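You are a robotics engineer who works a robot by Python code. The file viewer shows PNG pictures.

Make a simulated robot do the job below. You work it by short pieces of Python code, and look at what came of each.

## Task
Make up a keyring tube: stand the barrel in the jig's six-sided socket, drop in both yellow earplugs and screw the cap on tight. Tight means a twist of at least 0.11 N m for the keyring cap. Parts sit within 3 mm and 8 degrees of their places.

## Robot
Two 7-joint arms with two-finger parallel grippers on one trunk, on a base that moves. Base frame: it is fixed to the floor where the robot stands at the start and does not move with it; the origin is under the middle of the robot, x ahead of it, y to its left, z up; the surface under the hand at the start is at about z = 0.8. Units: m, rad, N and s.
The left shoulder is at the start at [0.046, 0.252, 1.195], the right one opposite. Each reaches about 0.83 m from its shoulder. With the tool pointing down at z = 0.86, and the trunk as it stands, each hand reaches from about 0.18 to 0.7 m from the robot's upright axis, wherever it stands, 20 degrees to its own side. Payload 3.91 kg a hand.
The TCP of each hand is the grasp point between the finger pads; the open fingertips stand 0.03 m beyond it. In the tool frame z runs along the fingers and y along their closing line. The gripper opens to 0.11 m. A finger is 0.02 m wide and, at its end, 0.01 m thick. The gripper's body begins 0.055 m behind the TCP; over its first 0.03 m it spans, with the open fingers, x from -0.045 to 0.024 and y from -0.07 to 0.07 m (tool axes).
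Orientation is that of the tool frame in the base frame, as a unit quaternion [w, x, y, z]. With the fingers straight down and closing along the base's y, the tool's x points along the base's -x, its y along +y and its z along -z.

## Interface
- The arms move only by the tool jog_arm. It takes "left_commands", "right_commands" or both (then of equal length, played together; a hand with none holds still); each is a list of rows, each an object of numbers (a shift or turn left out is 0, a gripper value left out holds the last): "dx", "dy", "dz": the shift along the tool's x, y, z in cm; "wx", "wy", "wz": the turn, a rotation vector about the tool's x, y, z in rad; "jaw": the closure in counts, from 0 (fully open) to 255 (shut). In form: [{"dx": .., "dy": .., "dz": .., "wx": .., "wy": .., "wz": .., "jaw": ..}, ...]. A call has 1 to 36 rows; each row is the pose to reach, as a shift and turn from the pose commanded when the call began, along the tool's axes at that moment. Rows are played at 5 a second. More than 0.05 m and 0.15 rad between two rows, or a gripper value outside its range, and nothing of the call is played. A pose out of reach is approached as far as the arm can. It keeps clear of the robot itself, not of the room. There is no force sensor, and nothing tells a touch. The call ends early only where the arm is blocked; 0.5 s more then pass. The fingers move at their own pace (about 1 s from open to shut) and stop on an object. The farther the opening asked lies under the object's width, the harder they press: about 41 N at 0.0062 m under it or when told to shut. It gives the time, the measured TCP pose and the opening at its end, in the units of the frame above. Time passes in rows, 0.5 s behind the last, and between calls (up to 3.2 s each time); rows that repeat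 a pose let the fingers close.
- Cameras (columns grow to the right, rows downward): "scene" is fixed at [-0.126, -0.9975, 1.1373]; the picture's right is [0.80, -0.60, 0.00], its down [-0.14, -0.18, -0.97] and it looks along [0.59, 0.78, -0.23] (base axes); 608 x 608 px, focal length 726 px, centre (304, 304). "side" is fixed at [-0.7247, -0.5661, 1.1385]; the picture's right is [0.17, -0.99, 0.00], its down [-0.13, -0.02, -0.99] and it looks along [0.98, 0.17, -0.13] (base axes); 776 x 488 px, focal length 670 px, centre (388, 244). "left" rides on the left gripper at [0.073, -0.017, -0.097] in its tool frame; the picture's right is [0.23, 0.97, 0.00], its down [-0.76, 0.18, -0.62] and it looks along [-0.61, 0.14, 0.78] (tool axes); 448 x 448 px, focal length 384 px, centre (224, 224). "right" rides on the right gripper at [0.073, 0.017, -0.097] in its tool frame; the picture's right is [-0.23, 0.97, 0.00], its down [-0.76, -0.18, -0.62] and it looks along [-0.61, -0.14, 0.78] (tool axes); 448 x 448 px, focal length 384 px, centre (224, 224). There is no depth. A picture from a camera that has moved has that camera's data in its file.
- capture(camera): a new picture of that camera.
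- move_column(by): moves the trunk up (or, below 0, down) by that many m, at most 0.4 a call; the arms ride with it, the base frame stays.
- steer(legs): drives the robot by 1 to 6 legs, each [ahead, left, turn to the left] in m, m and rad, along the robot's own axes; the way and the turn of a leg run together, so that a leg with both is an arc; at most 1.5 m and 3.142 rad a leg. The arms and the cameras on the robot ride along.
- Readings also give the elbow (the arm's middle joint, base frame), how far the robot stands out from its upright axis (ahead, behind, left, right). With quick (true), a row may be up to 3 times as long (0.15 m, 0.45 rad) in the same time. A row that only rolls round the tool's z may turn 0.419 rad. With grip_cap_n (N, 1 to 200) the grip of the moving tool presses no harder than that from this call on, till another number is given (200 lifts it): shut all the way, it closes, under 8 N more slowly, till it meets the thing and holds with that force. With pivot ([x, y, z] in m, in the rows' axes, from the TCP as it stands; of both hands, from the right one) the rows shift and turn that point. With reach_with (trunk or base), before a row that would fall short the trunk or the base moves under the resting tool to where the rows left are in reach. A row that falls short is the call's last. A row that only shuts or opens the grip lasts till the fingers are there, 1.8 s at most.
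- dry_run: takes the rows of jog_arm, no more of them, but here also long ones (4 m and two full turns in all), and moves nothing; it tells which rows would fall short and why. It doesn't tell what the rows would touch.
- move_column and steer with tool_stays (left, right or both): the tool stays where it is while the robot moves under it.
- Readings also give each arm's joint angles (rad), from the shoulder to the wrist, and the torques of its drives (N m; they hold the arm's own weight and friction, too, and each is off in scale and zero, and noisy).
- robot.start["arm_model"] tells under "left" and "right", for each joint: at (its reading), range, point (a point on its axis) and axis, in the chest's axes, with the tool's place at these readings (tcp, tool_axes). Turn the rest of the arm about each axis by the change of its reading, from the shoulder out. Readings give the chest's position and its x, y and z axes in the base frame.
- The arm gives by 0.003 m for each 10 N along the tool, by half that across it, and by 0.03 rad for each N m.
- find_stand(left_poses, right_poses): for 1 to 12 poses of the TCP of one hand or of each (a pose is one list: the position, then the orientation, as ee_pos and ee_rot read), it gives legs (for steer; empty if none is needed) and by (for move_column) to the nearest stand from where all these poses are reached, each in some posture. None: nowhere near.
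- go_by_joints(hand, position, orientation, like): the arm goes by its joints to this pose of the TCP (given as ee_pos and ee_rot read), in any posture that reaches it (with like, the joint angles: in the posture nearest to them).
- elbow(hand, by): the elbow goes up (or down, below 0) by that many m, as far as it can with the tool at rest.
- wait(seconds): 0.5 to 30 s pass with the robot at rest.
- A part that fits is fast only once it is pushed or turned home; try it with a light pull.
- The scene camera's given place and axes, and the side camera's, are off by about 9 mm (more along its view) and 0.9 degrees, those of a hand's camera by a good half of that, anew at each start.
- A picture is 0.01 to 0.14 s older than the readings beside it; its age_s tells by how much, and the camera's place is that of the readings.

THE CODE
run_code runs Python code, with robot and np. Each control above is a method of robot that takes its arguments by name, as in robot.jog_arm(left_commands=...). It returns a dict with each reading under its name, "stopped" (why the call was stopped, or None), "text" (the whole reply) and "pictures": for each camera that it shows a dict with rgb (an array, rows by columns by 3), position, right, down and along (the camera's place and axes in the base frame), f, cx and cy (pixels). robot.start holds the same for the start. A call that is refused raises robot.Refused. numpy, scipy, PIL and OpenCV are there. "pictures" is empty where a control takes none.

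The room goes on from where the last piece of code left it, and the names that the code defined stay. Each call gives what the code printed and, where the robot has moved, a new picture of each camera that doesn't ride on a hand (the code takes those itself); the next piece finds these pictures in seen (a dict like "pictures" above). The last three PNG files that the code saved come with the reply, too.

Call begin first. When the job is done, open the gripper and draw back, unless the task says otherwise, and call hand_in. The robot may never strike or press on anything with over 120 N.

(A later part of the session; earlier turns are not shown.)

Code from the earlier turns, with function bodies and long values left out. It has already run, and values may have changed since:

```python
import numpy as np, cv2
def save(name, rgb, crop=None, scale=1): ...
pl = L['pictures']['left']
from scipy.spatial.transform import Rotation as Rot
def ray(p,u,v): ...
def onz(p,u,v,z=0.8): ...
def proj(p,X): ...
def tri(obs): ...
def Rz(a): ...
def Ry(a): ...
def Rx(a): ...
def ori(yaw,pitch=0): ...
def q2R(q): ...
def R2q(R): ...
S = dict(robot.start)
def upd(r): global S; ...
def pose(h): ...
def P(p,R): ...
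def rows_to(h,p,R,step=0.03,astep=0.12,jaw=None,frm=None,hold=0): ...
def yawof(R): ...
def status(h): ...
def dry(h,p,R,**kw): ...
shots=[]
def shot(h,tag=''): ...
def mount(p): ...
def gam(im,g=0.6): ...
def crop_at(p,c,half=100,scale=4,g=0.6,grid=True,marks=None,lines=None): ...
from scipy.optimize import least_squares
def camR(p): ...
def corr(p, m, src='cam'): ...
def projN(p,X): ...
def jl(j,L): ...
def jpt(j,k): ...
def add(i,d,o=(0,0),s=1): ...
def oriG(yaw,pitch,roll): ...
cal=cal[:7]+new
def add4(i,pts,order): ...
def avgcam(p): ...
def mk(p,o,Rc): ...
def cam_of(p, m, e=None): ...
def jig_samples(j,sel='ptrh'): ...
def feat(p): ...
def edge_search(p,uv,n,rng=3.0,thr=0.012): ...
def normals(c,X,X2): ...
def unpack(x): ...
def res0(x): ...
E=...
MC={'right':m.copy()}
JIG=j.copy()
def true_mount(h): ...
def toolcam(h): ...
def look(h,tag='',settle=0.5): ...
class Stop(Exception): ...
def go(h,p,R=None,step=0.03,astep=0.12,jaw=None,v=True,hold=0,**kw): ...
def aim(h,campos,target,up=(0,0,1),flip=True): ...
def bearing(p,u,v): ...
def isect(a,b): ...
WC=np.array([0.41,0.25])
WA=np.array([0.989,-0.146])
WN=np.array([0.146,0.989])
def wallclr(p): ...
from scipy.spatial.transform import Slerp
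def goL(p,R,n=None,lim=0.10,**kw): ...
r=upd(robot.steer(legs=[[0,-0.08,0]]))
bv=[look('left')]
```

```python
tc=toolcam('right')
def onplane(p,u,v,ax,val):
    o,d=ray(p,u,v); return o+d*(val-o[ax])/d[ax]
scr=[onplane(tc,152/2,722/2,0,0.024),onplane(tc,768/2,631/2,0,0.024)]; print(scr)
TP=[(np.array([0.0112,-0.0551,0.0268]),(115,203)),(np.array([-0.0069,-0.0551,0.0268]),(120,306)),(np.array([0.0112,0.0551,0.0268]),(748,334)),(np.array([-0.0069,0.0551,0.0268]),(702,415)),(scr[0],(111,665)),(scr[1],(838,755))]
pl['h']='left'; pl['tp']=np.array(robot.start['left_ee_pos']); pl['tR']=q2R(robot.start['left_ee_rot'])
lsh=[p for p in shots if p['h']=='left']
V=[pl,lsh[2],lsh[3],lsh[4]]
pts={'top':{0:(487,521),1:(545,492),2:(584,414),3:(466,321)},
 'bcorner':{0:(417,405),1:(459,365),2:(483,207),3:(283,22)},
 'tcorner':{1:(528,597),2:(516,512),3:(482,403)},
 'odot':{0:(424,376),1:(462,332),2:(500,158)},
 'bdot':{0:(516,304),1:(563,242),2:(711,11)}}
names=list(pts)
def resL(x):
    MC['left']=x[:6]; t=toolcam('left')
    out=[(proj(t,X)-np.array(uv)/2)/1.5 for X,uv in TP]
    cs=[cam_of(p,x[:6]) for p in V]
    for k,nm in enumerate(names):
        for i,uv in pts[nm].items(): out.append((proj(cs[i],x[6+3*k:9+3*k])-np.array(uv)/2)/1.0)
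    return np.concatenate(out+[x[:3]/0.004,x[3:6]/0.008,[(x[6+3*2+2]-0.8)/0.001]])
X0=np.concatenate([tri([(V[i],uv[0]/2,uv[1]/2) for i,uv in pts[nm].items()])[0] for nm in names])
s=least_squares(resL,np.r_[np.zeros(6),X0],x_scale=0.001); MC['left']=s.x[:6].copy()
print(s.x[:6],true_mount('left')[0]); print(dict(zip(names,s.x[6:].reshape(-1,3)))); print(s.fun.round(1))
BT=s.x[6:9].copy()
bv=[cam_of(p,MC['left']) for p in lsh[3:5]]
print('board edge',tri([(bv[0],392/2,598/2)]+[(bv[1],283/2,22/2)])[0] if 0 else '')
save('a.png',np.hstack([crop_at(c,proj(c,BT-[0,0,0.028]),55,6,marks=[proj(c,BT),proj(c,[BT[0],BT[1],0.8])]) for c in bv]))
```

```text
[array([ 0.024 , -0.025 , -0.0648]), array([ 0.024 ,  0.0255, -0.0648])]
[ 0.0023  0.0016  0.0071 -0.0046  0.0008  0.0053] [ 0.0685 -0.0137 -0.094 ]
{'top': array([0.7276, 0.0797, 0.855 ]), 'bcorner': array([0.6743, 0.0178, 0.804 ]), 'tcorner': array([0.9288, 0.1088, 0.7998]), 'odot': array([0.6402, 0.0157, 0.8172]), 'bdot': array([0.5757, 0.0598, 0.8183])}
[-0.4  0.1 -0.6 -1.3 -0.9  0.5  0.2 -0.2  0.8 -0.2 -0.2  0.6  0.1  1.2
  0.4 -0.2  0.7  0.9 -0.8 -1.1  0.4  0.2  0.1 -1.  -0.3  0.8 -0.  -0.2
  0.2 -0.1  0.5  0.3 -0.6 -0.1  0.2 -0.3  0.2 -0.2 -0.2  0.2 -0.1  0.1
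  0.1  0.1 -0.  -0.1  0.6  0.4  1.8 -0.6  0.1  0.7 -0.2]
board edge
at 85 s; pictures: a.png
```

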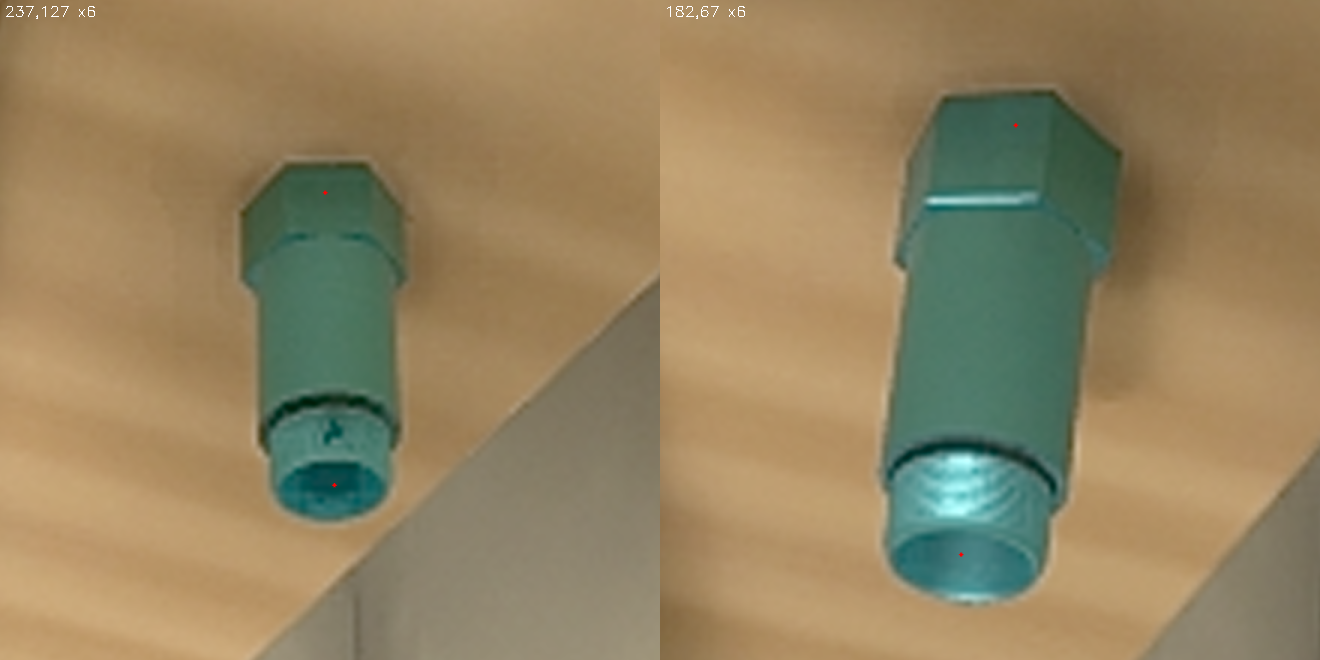

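```python
RB=ori(-8,42); GB=np.array([BT[0],BT[1],0.835])-0.015*RB[:,2]
goL(GB-0.065*RB[:,2],RB,jaw=135)
c=look('left'); bv.append(c)
save('a.png',crop_at(c,(224,180),170,3,marks=[proj(c,BT),proj(c,[BT[0],BT[1],0.8])]))
```

```text
elbow [0.2682, 0.1975, 1.1753] clear 0.151
left t 86.6 p [0.6738 0.0869 0.8958] yaw -8.5 z-axis [ 0.6653 -0.0917 -0.7409] open 0.0517 q [ 1.71  0.85 -1.84  1.23 -1.94  0.47 -2.6 ] elb [0.2757, 0.1861, 1.1596]
  elbow [0.2757, 0.1861, 1.1596] clear 0.149
at 87 s; pictures: scene, side, a.png
```

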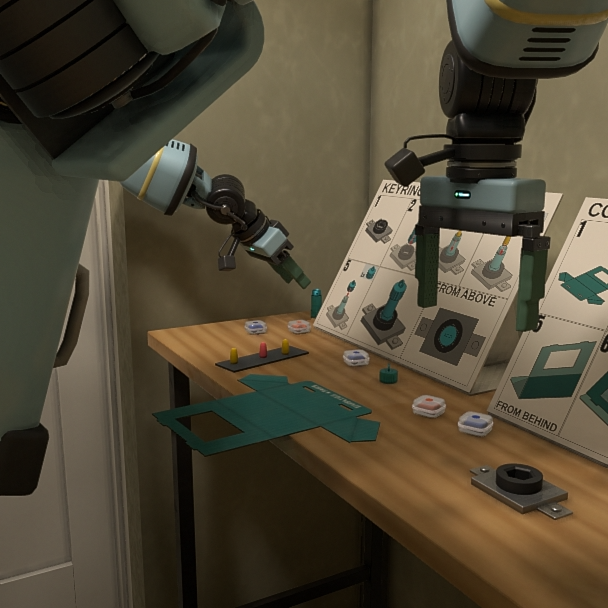

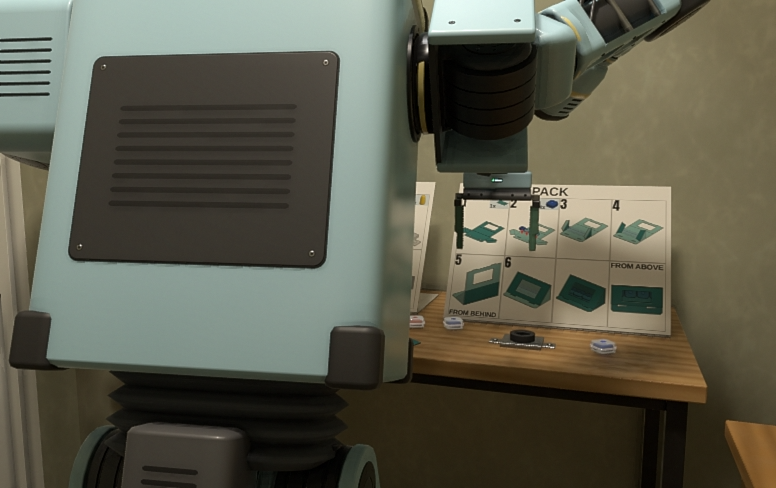

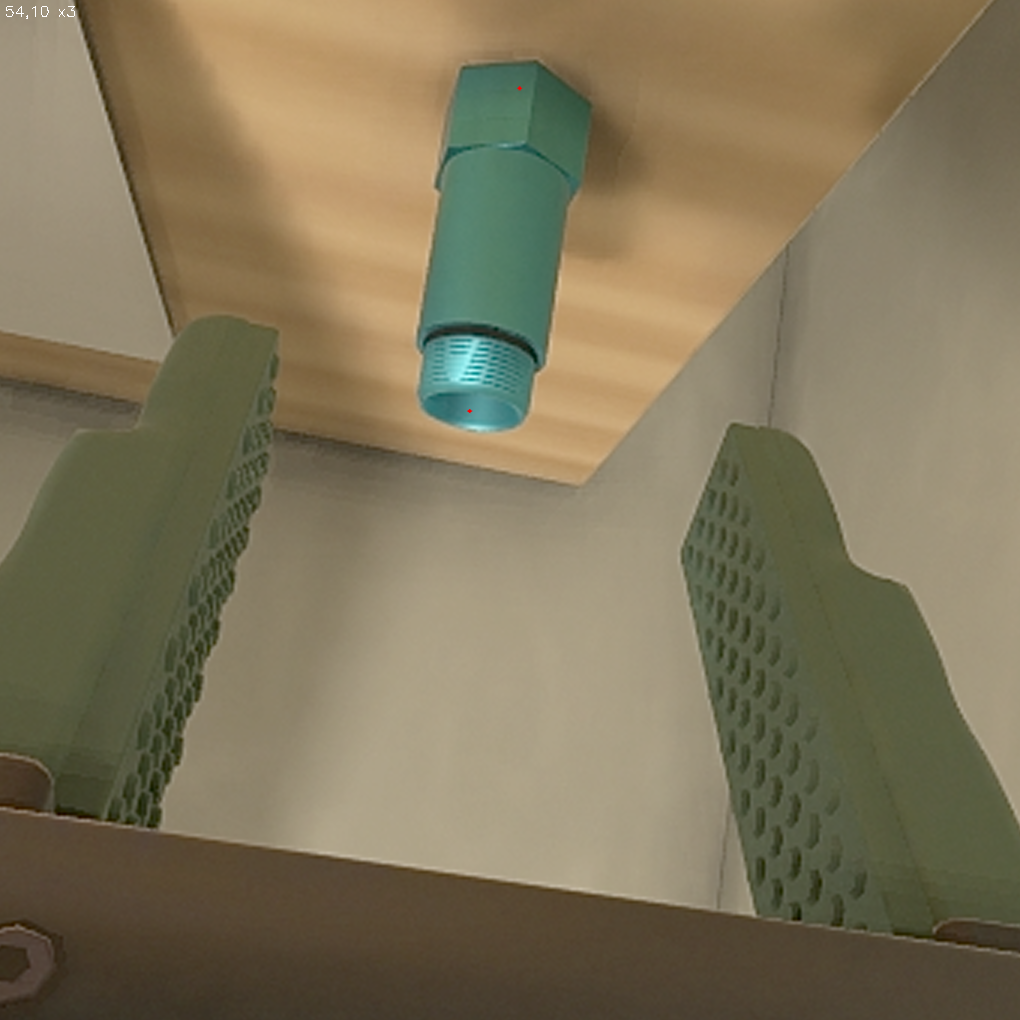

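```python
GB=GB+[0,0.0004,0]
go('left',GB,RB,step=0.01,hold=1)
c=look('left'); bv.append(c)
t=toolcam('left')
ax=[c['tR'].T@np.array([0,0,1.])*d+[0,0,0.015] for d in(-0.035,0,0.02)]
save('a.png',crop_at(c,(224,180),170,3,marks=[proj(t,a) for a in ax]))
```

```text
left t 88.8 p [0.7182 0.0826 0.8461] yaw -7.7 z-axis [ 0.6631 -0.098  -0.7421] open 0.0517 q [ 1.59  0.62 -1.78  0.81 -1.55  0.39 -3.03] elb [0.3149, 0.1228, 1.1178]
at 89 s; pictures: scene, side, a.png
```

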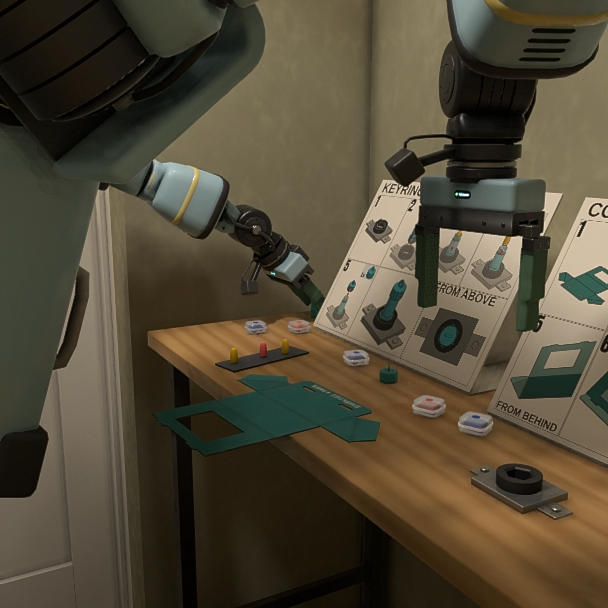

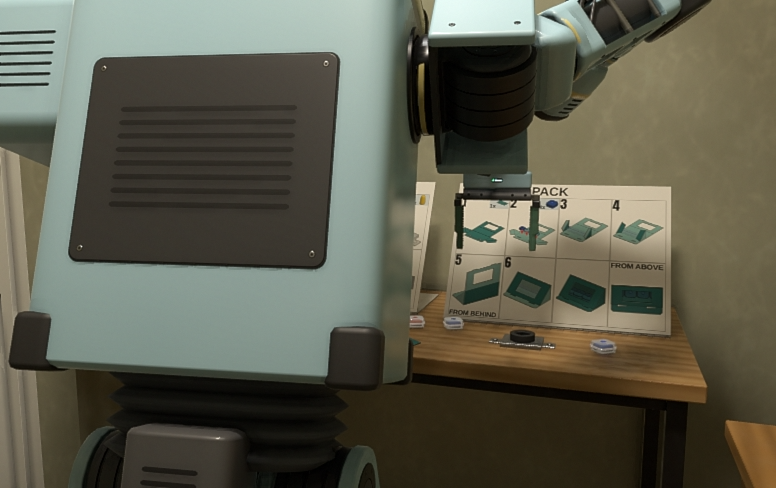

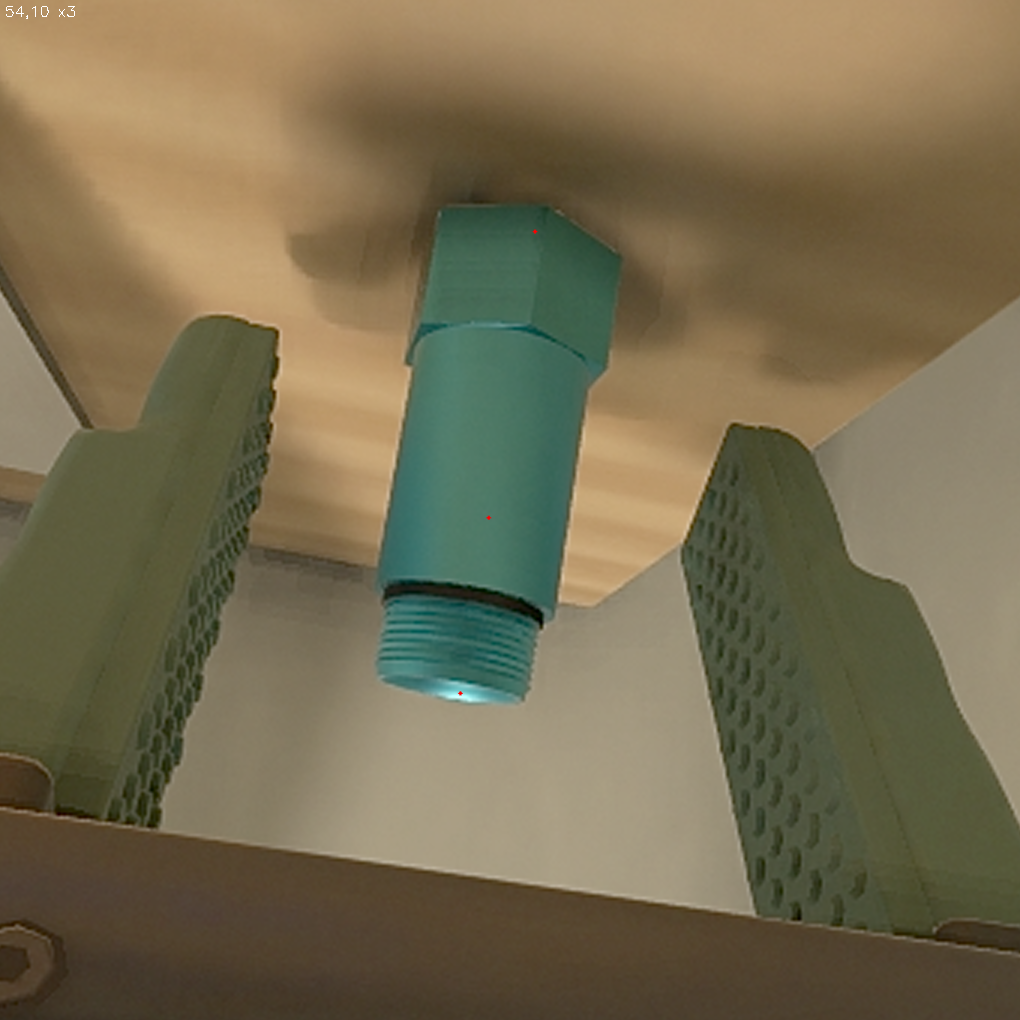

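```python
def jog(h,rows,v=True,**kw):
    r=upd(robot.jog_arm(**{h+'_commands':rows},**kw))
    if v or r['stopped']: status(h)
    if r['stopped']: print(r['text']); raise Stop(r['stopped'])
    return r
def rel(h,d,n=1,yaw=0,jaw=None,hold=0,**kw):
    # shift d (base frame, m) and turn about the base z, from the commanded pose
    Rc=pose(h)[1]; dl=Rc.T@np.array(d,float); w=Rc.T@np.array([0,0,np.radians(yaw)])
    rows=[dict(zip(('dx','dy','dz','wx','wy','wz'),map(float,np.r_[dl*100,w]*i/n))) for i in range(1,n+1)]
    if jaw is not None:
        for r in rows: r['jaw']=jaw
    return jog(h,rows+[rows[-1]]*hold,**kw)
jog('left',[{'dy':-0.08,'jaw':175}]*3)
jog('left',[{'jaw':255}]*4,grip_cap_n=15)
c1=look('left'); pgrasp=c1['tp'].copy()
rel('left',[-0.008,0,0.03],n=4)
c2=look('left')
save('a.png',np.hstack([crop_at(c,(224,170),110,3,marks=[proj(t,a) for a in ax]) for c in(c1,c2)]))
```

```text
left t 90.3 p [0.7181 0.081  0.8453] yaw -7.7 z-axis [ 0.6633 -0.0961 -0.7421] open 0.035 q [ 1.59  0.62 -1.78  0.8  -1.56  0.39 -3.03] elb [0.3128, 0.1224, 1.1153]
left t 92.3 p [0.718  0.0811 0.8453] yaw -7.7 z-axis [ 0.6633 -0.0961 -0.7421] open 0.0201 q [ 1.59  0.62 -1.78  0.8  -1.56  0.39 -3.03] elb [0.3128, 0.1224, 1.1153]
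left t 94.1 p [0.7098 0.083  0.8767] yaw -7.7 z-axis [ 0.6633 -0.0961 -0.7421] open 0.0201 q [ 1.68  0.7  -1.84  0.98 -1.69  0.42 -2.84] elb [0.3037, 0.1505, 1.1421]
at 95 s; pictures: scene, side, a.png
```

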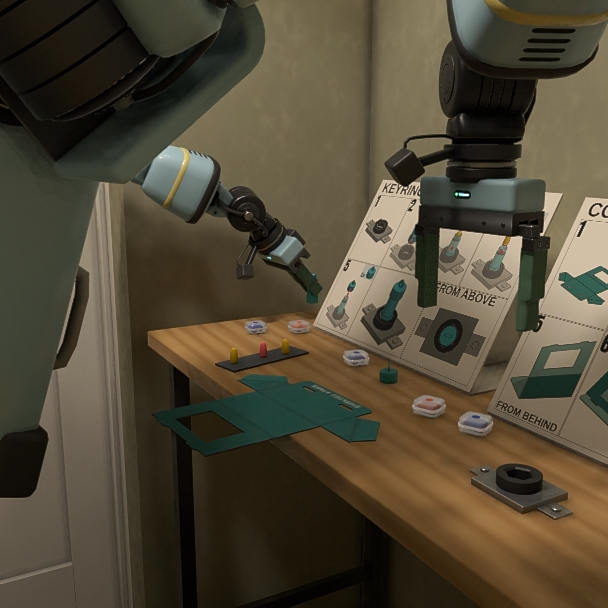

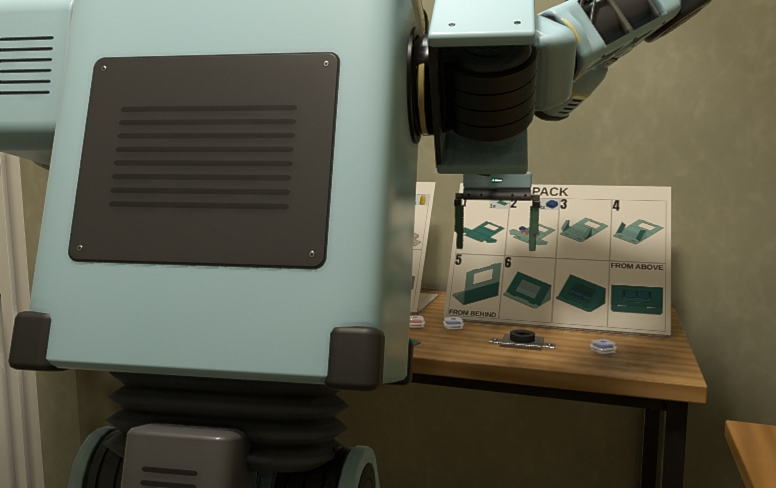

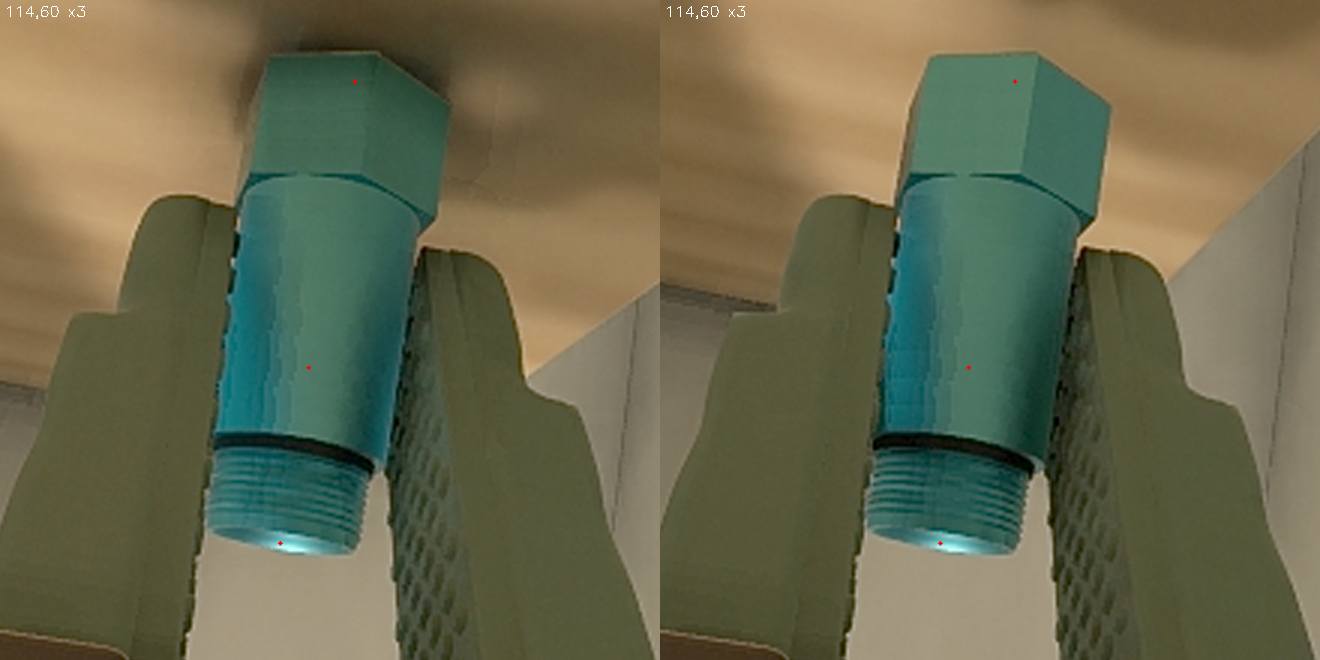

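```python
def cr(o,s,pts): return [np.array(o)+np.array(p)/s for p in pts]
# vertex index k: angle = a + 60k ; order left to right in the picture = increasing y -> decreasing angle about 180
O=[(bv[3],[(0,0),(-1,0),(-2,0),(1,1),(0,1),(-1,1),(-2,1)],cr((54,10),3,[(441,209),(547,206),(621,258),(405,358),(421,325),(531,324),(607,369)])),
   (bv[2],[(0,0),(-1,0),(-2,0),(1,1),(0,1),(-1,1),(-2,1)],cr((54,10),3,[(461,66),(539,60),(591,106),(435,186),(448,155),(526,146),(581,186)])),
   (bv[1],[(0,0),(-1,0),(-2,0),(1,1),(0,1),(-1,1),(-2,1)],cr((182-110,67),6,[(942,96),(1055,90),(1123,152),(894,256),(925,203),(1040,198),(1110,258)]))]
def resB(x):
    out=[]
    for i,(c,ks,uvs) in enumerate(O):
        for (k,top),uv in zip(ks,uvs):
            a=x[3]+np.radians(60*k); X=np.array([x[0]+x[2]*np.cos(a),x[1]+x[2]*np.sin(a),0.8+top*x[4]])+x[5+3*i:8+3*i]
            out.append((proj(c,X)-uv)/0.4)
    return np.concatenate(out+[x[5:]/0.001])
s=least_squares(resB,np.r_[BT[:2],0.012,np.radians(220),0.013,np.zeros(9)],x_scale=0.001)
print(s.x,np.degrees(s.x[3]),s.fun.round(1))
HEXA=np.degrees(s.x[3]); HEXR=s.x[2]; HEXH=s.x[4]
print('hex vertex relative to hand yaw',(HEXA-yawof(c1['tR']))%60, 'hand yaws that fit',[(np.degrees(JIG[2])-(HEXA-yawof(c1['tR'])))%60-k*60 for k in(0,1,2)])
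# inner hex of the socket, on the plate
c=cam_of(cal[4],MC['right'],E[4])
for uv in [(505,692),(622,738),(727,674)]:
    X=onz(c,100+uv[0]/5,uv[1]/5,JIG[3]); print(np.linalg.norm(X[:2]-JIG[:2]))
```

```text
[ 0.7335  0.08    0.0126  3.9704  0.0142  0.0005  0.0001  0.0006 -0.0003
 -0.0004 -0.0001 -0.0001  0.0003 -0.0003] 227.48531034134183 [ 1.3 -1.2  1.1  0.1  0.2 -0.7 -0.3  4.1  0.9 -2.2 -1.3  0.2 -1.9 -0.2
  0.5  1.2 -0.5  2.2  1.1 -0.1 -1.1  3.2  0.2 -5.3 -0.2 -0.4  0.  -0.5
  0.3 -0.8 -0.5  0.1 -0.7  0.3 -0.7  2.4  1.2 -1.2  0.3 -0.3 -0.  -0.3
  0.5  0.1  0.6 -0.3 -0.4 -0.1 -0.1  0.3 -0.3]
hex vertex relative to hand yaw 55.21813948141332 hand yaws that fit [np.float64(56.32595009480872), np.float64(-3.674049905191282), np.float64(-63.67404990519128)]
0.01362616930283981
0.013663799459769409
0.01370375232007119
at 95 s; pictures: none, as the robot has not moved
```

```python
RG=c1['tR'].copy(); YG=yawof(RG)
def RL(yaw): return Rz(yaw-YG)@RG
goL([0.63,0.07,0.93],RL(-8))
goL([0.54,-0.10,0.95],RL(-25))
dry('right',[0.36,-0.66,1.03],ori(-100,45))
go('right',[0.36,-0.66,1.03],ori(-100,45))
c=look('right'); save('a.png',gam(c['rgb'])[::-1,::-1].copy(),scale=2)
```

```text
elbow [0.277, 0.1886, 1.1664] clear 0.146
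left t 96.6 p [0.6302 0.0682 0.9286] yaw -7.9 z-axis [ 0.6646 -0.0969 -0.7409] open 0.0201 q [ 1.8   0.98 -1.86  1.53 -2.13  0.58 -2.37] elb [0.2461, 0.2155, 1.1821]
  elbow [0.2461, 0.2155, 1.1821] clear 0.167
  elbow [0.244, 0.2189, 1.18] clear 0.169
  elbow [0.2482, 0.2168, 1.1817] clear 0.165
  elbow [0.2528, 0.2102, 1.1826] clear 0.162
left t 100.9 p [ 0.5404 -0.0987  0.9502] yaw -24.9 z-axis [ 0.6028 -0.2912 -0.7429] open 0.0201 q [ 1.78  0.92 -1.81  1.98 -2.37  0.77 -2.16] elb [0.2611, 0.2036, 1.177]
  elbow [0.2611, 0.2036, 1.177] clear 0.156
every row is in reach
right t 104.4 p [ 0.3593 -0.6589  1.0275] yaw -100.1 z-axis [-0.1232 -0.6963 -0.7071] open 0.1101 q [-0.62  2.44  0.65  2.19  1.6  -1.7   3.  ] elb [0.2703, -0.7508, 1.3435]
at 105 s; pictures: scene, side, a.png
```

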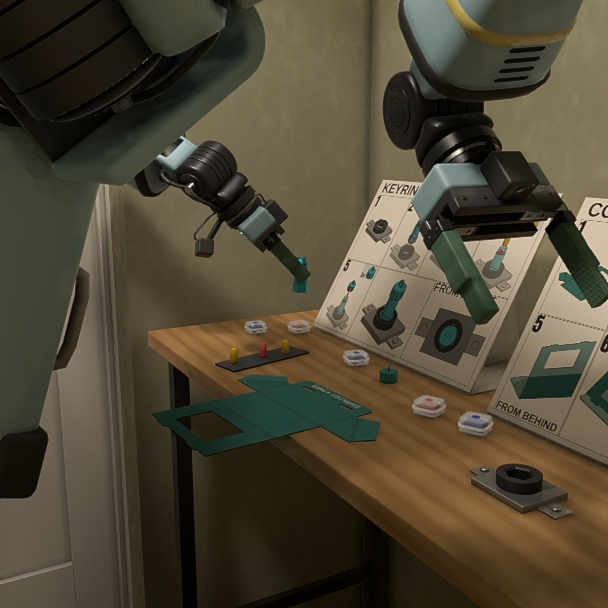

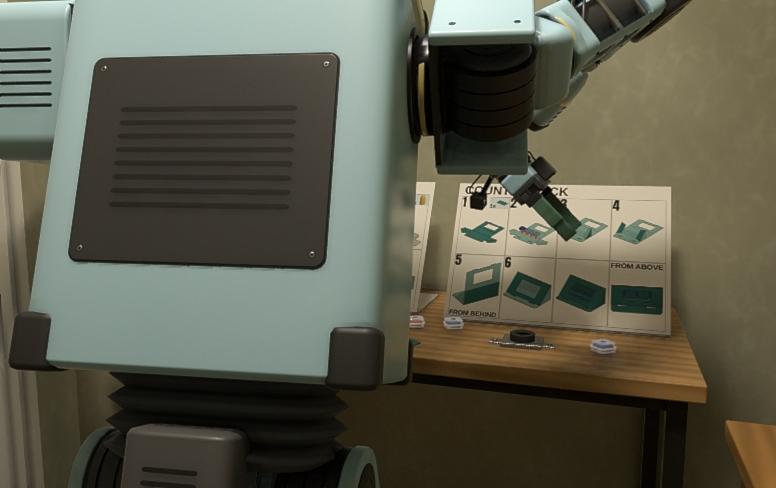

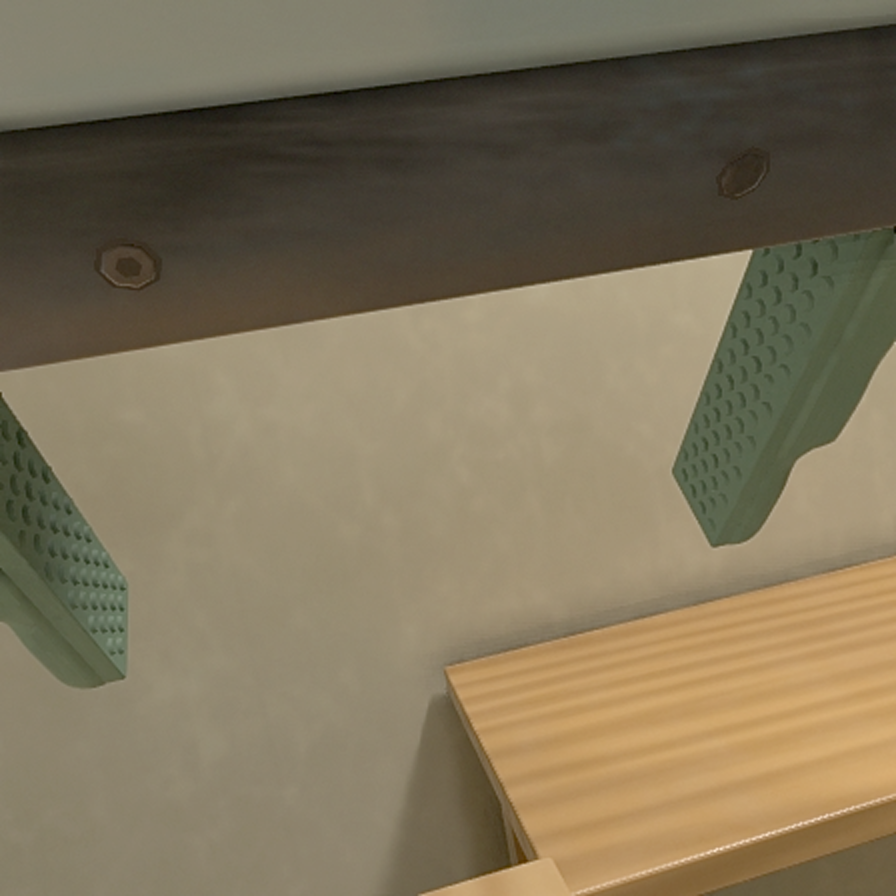

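```python
print('wall right',onz(c,448-222.5,448-333.5,0.78))
go('right',[0.36,-0.70,0.98],ori(-20,10))
dry('right',[0.35,-0.71,0.89],ori(55,28))
go('right',[0.35,-0.72,0.93],ori(55,28))
go('right',[0.35,-0.71,0.89],ori(55,28))
# barrel foot centre in the left tool frame
FOOT=c1['tR'].T@(np.array([0.7315,0.080,0.8])-pgrasp); print(FOOT)
YI=-63.7
def Lpose(foot,yaw=None):
    R=RL(YI if yaw is None else yaw); return np.array(foot)-R@FOOT,R
dry('left',*Lpose([JIG[0],JIG[1],0.808]))
```

```text
wall right [ 0.2256 -1.1602  0.78  ]
right t 108.1 p [ 0.3601 -0.6998  0.9817] yaw -20.2 z-axis [ 0.1637 -0.0575 -0.9848] open 0.1101 q [-0.24  1.71  0.38  2.28  1.37 -1.28  1.17] elb [0.0957, -0.8773, 1.2356]
every row is in reach
right t 110.8 p [ 0.3507 -0.7207  0.9311] yaw 55.4 z-axis [ 0.2723  0.3837 -0.8824] open 0.1101 q [-0.31  1.22  0.48  2.09  1.54 -1.17 -0.7 ] elb [0.0009, -0.8675, 1.1127]
right t 111.7 p [ 0.3498 -0.7118  0.8906] yaw 55.0 z-axis [ 0.2621  0.38   -0.8871] open 0.1101 q [-0.3   1.26  0.34  2.07  1.5  -1.04 -0.69] elb [0.0079, -0.8685, 1.1139]
[0.0203 0.001  0.0427]
left hand would fall short: row 18 (row 18: the arm would meet the robot's body; short by 0.018 m and 0.017 rad; the last pose is in reach with the trunk moved by -0.1 m; with reach_with the robot looks for a place from which the rows are in reach)
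at 112 s; pictures: scene, side
```

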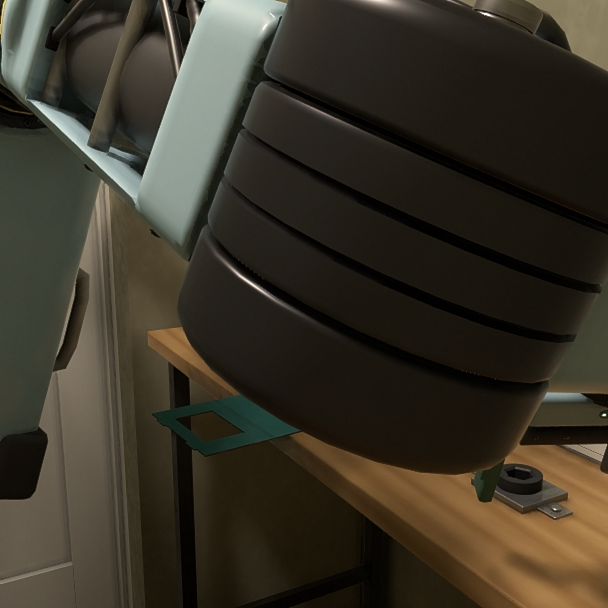

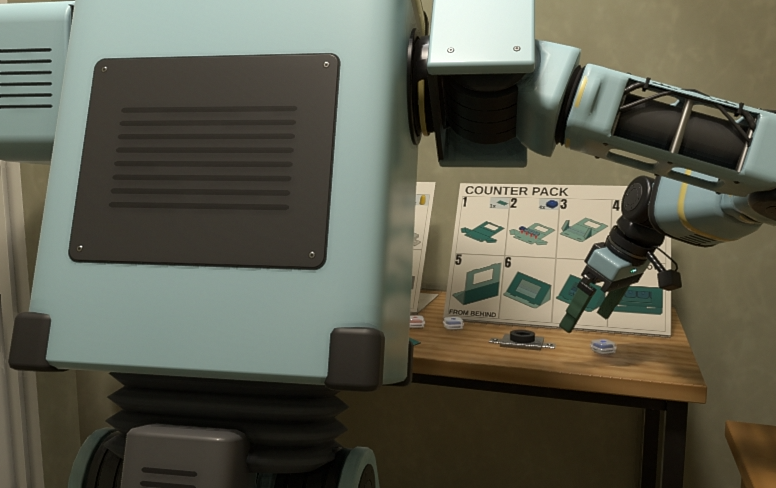

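```python
lp=[P(*Lpose([JIG[0],JIG[1],z],y)) for z in(0.805,0.86) for y in(-58,-70)]
print(robot.find_stand(left_poses=lp)['text'])
print(robot.find_stand(left_poses=lp,right_poses=[P([0.35,-0.71,0.89],ori(55,28))]*4)['text'])
dry('left',*Lpose([JIG[0],JIG[1],0.87]))
dry('left',*Lpose([JIG[0],JIG[1]+0.05,0.808]))
dry('left',*Lpose([JIG[0]+0.05,JIG[1],0.808]))
dry('left',*Lpose([JIG[0],JIG[1],0.808],-56))
print(S['stands out'],S['chest position'],S['trunk travel left (down, up)'])
```

```text
legs: [[0.075, -0.075, 0.0]]
by: 0.0
legs: [[0.075, -0.075, 0.0]]
by: 0.0
every row is in reach
every row is in reach
left hand would fall short: row 17 (row 17: the arm would meet the robot's body; short by 0.032 m and 0.035 rad; no clear posture reaches the last pose from here; it does with the base 0.0 m ahead and -0.1 to the left; with reach_with the robot looks for a place from which the rows are in reach)
left hand would fall short: row 18 (row 18: the arm would meet the robot's body; short by 0.023 m and 0.017 rad; no clear posture reaches the last pose from here; it does with the base -0.071 m ahead and -0.071 to the left; it does with the tool turned by [-0.209, -0.14, 0.0] rad about the base axes; with reach_with the robot looks for a place from which the rows are in reach)
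[0.574, 0.28, 0.572, 0.645] [0.0221, -0.2983, 1.2124] [-0.464, 0.051]
at 112 s; pictures: scene, side
```

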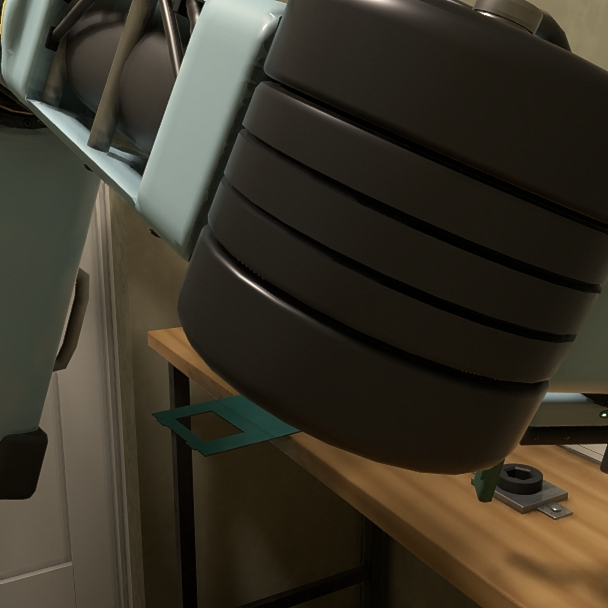

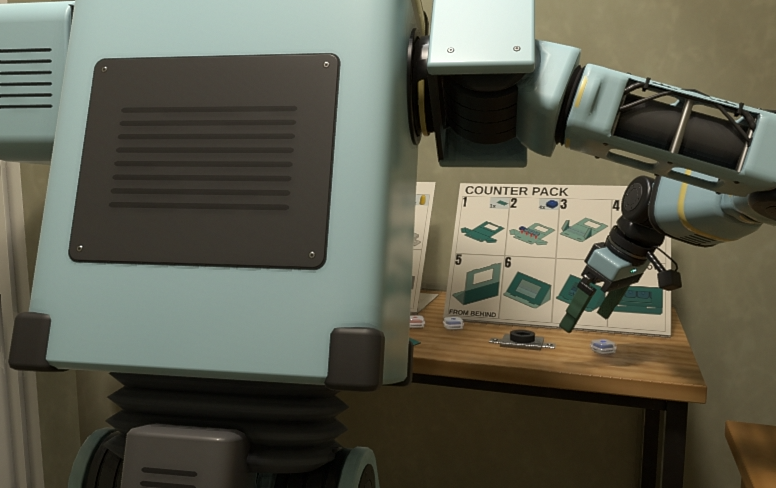

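```python
r=upd(robot.steer(legs=[[0.0,-0.07,0]],tool_stays='right')); print(r['stopped'],S['robot x, y, heading'],S['stands out']); status('right'); status('left')
assert not r['stopped']
goL(*Lpose([0.47,-0.42,0.90],-50))
t=dry('left',*Lpose([JIG[0],JIG[1],0.805]))['text']
goL(*Lpose([JIG[0],JIG[1],0.845]))
cl=look('left'); crr=look('right',settle=0)
save('a.png',gam(cl['rgb']),scale=2); save('b.png',gam(crr['rgb']),scale=2)
```

```text
None [-0.0027, -0.3682, -0.002] [0.574, 0.28, 0.571, 0.651]
right t 113.7 p [ 0.3485 -0.7123  0.8903] yaw 55.0 z-axis [ 0.2621  0.38   -0.8871] open 0.1101 q [ 0.    1.32 -0.05  2.21  1.33 -0.97 -0.39] elb [0.0435, -0.9406, 1.1163]
left t 113.7 p [ 0.5404 -0.1716  0.9486] yaw -24.9 z-axis [ 0.6028 -0.2912 -0.7429] open 0.0201 q [ 1.82  0.92 -1.84  1.98 -2.37  0.77 -2.15] elb [0.2643, 0.1316, 1.18]
  elbow [0.2832, 0.1141, 1.1749] clear 0.186
  elbow [0.3051, 0.0841, 1.1666] clear 0.196
  elbow [0.3227, 0.0589, 1.1632] clear 0.210
  elbow [0.3369, 0.0256, 1.1574] clear 0.236
left t 118.8 p [ 0.4587 -0.4076  0.9446] yaw -49.7 z-axis [ 0.4257 -0.5217 -0.7393] open 0.0201 q [ 1.77  0.41 -1.81  1.95 -2.41  0.84 -2.13] elb [0.3542, -0.0108, 1.158]
  elbow [0.3542, -0.0108, 1.158] clear 0.267
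every row is in reach
  elbow [0.3675, -0.0524, 1.1481] clear 0.305
  elbow [0.3644, -0.0951, 1.137] clear 0.348
  elbow [0.365, -0.1355, 1.1305] clear 0.388
left t 122.8 p [ 0.4323 -0.595   0.8897] yaw -63.6 z-axis [ 0.2908 -0.6009 -0.7445] open 0.0201 q [ 1.66 -0.12 -1.86  1.42 -2.28  0.68 -2.35] elb [0.3559, -0.1874, 1.1242]
  elbow [0.3559, -0.1874, 1.1242] clear 0.440
at 123 s; pictures: scene, side, a.png, b.png
```

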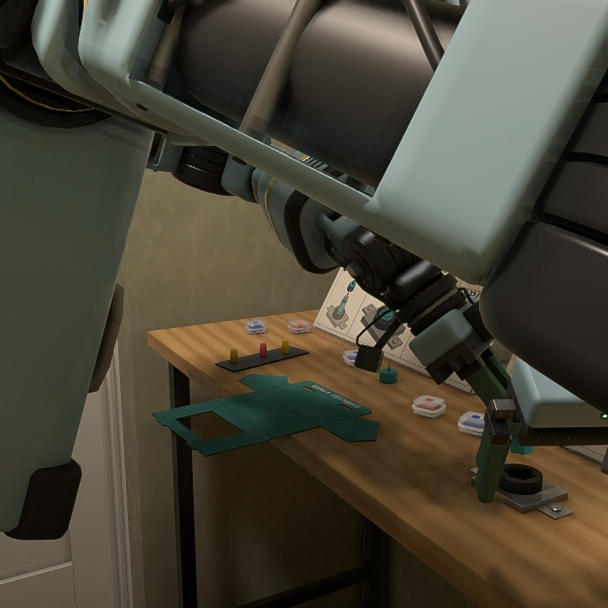

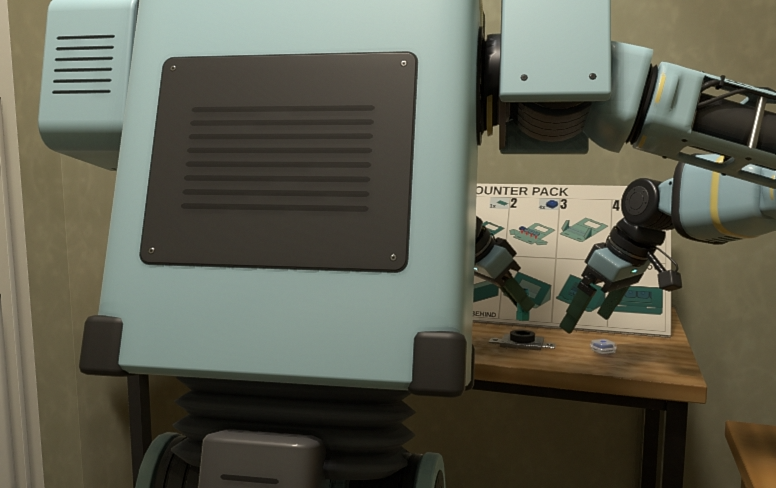

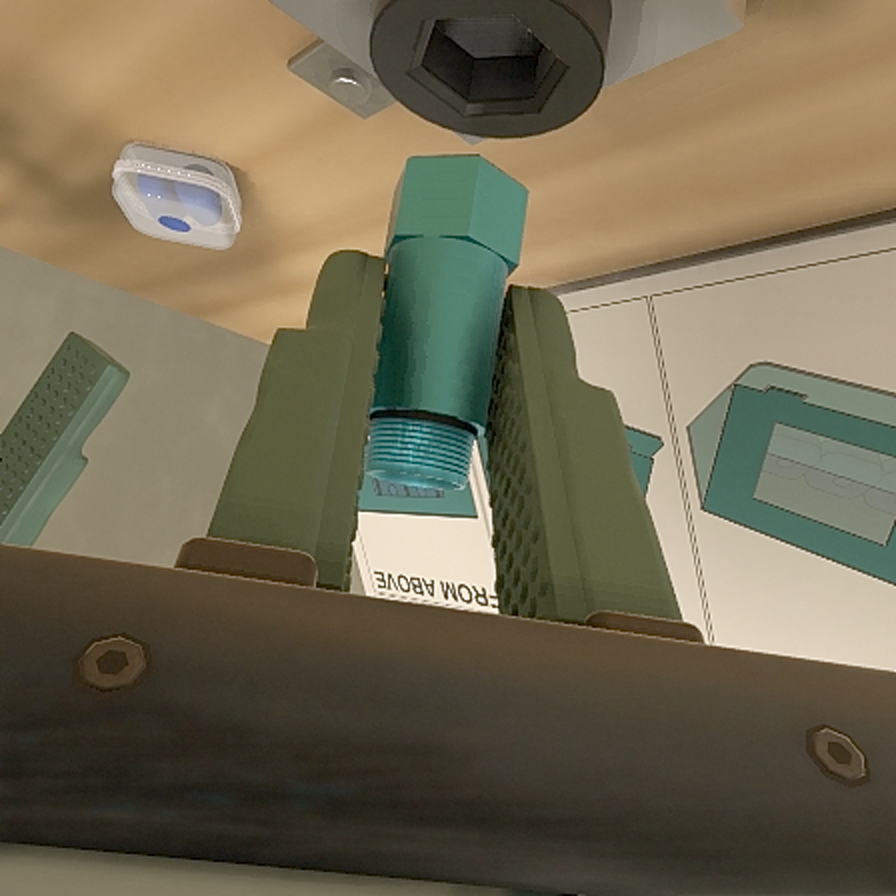

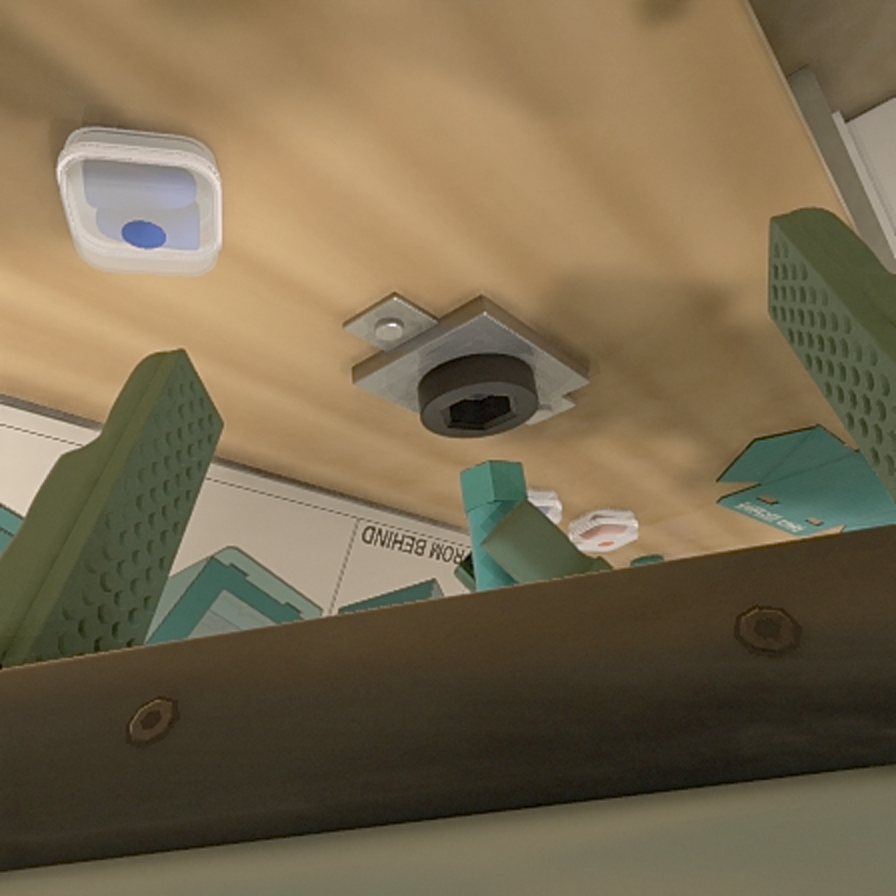

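```python
def refine(c,rngs=(5,3,2,1.5),sp=0.0015,sr=0.003,mask=None,piv=None,v=True):
    X,X2,K=jig_samples(JIG); o0=c['position']; Rc0=camR(c)
    piv=np.array([JIG[0],JIG[1],JIG[9]]) if piv is None else piv
    def cam(e):
        E_=Rot.from_rotvec(e[3:]).as_matrix(); return mk(c,piv+E_@(o0-piv)+e[:3],E_@Rc0)
    e=np.zeros(6); feat(c)
    for rng in rngs:
        uv,n=normals(cam(e),X,X2); q,ok=edge_search(c,uv,n,rng)
        if mask is not None: ok&=mask(uv,X,K)
        def f(e):
            d=((projN(cam(e),X)-q)*n).sum(1)[ok]; sc=max(0.4,rng/3)
            return np.r_[np.sign(d)*np.sqrt(np.log1p((d/sc)**2)),e[:3]/sp,e[3:]/sr]
        e=least_squares(f,e,x_scale=0.001).x
    d=((projN(cam(e),X)-q)*n).sum(1)[ok]
    if v: print('refine',e,'inl',(abs(d)<0.6).sum(),'/',ok.sum())
    return cam(e)
def hexlines(c,ctr,a,R=None,h=None):
    R=R or HEXR; h=HEXH if h is None else h
    V=np.array([[ctr[0]+R*np.cos(np.radians(a+60*k)),ctr[1]+R*np.sin(np.radians(a+60*k)),ctr[2]] for k in range(7)])
    return [projN(c,V),projN(c,V+[0,0,h])]+[projN(c,[v,v+[0,0,h]]) for v in V[:6]]
rel('left',[0,0,-0.017],n=4)
cl=look('left'); crr=look('right',settle=0)
cl2=refine(cl,rngs=(8,5,3,2,1.5),sp=0.003,sr=0.006); cr2=refine(crr)
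foot=cl['tp']+cl['tR']@FOOT; print(foot)
XJ=jig_samples(JIG)[0]
save('a.png',crop_at(cl2,(240,100),100,6,marks=projN(cl2,XJ)))
save('b.png',crop_at(cr2,(240,205),70,8,marks=projN(cr2,XJ)))
```

```text
left t 124.5 p [ 0.4319 -0.5948  0.8731] yaw -63.6 z-axis [ 0.2908 -0.6009 -0.7445] open 0.0201 q [ 1.63 -0.13 -1.88  1.38 -2.3   0.65 -2.35] elb [0.3519, -0.1893, 1.1127]
refine [ 0.0001 -0.0004  0.0006 -0.0011 -0.0101 -0.0059] inl 70 / 104
refine [ 0.0002 -0.0001  0.0004 -0.0018  0.0002 -0.0001] inl 115 / 143
[ 0.4386 -0.6064  0.8279]
at 125 s; pictures: scene, side, a.png, b.png
```

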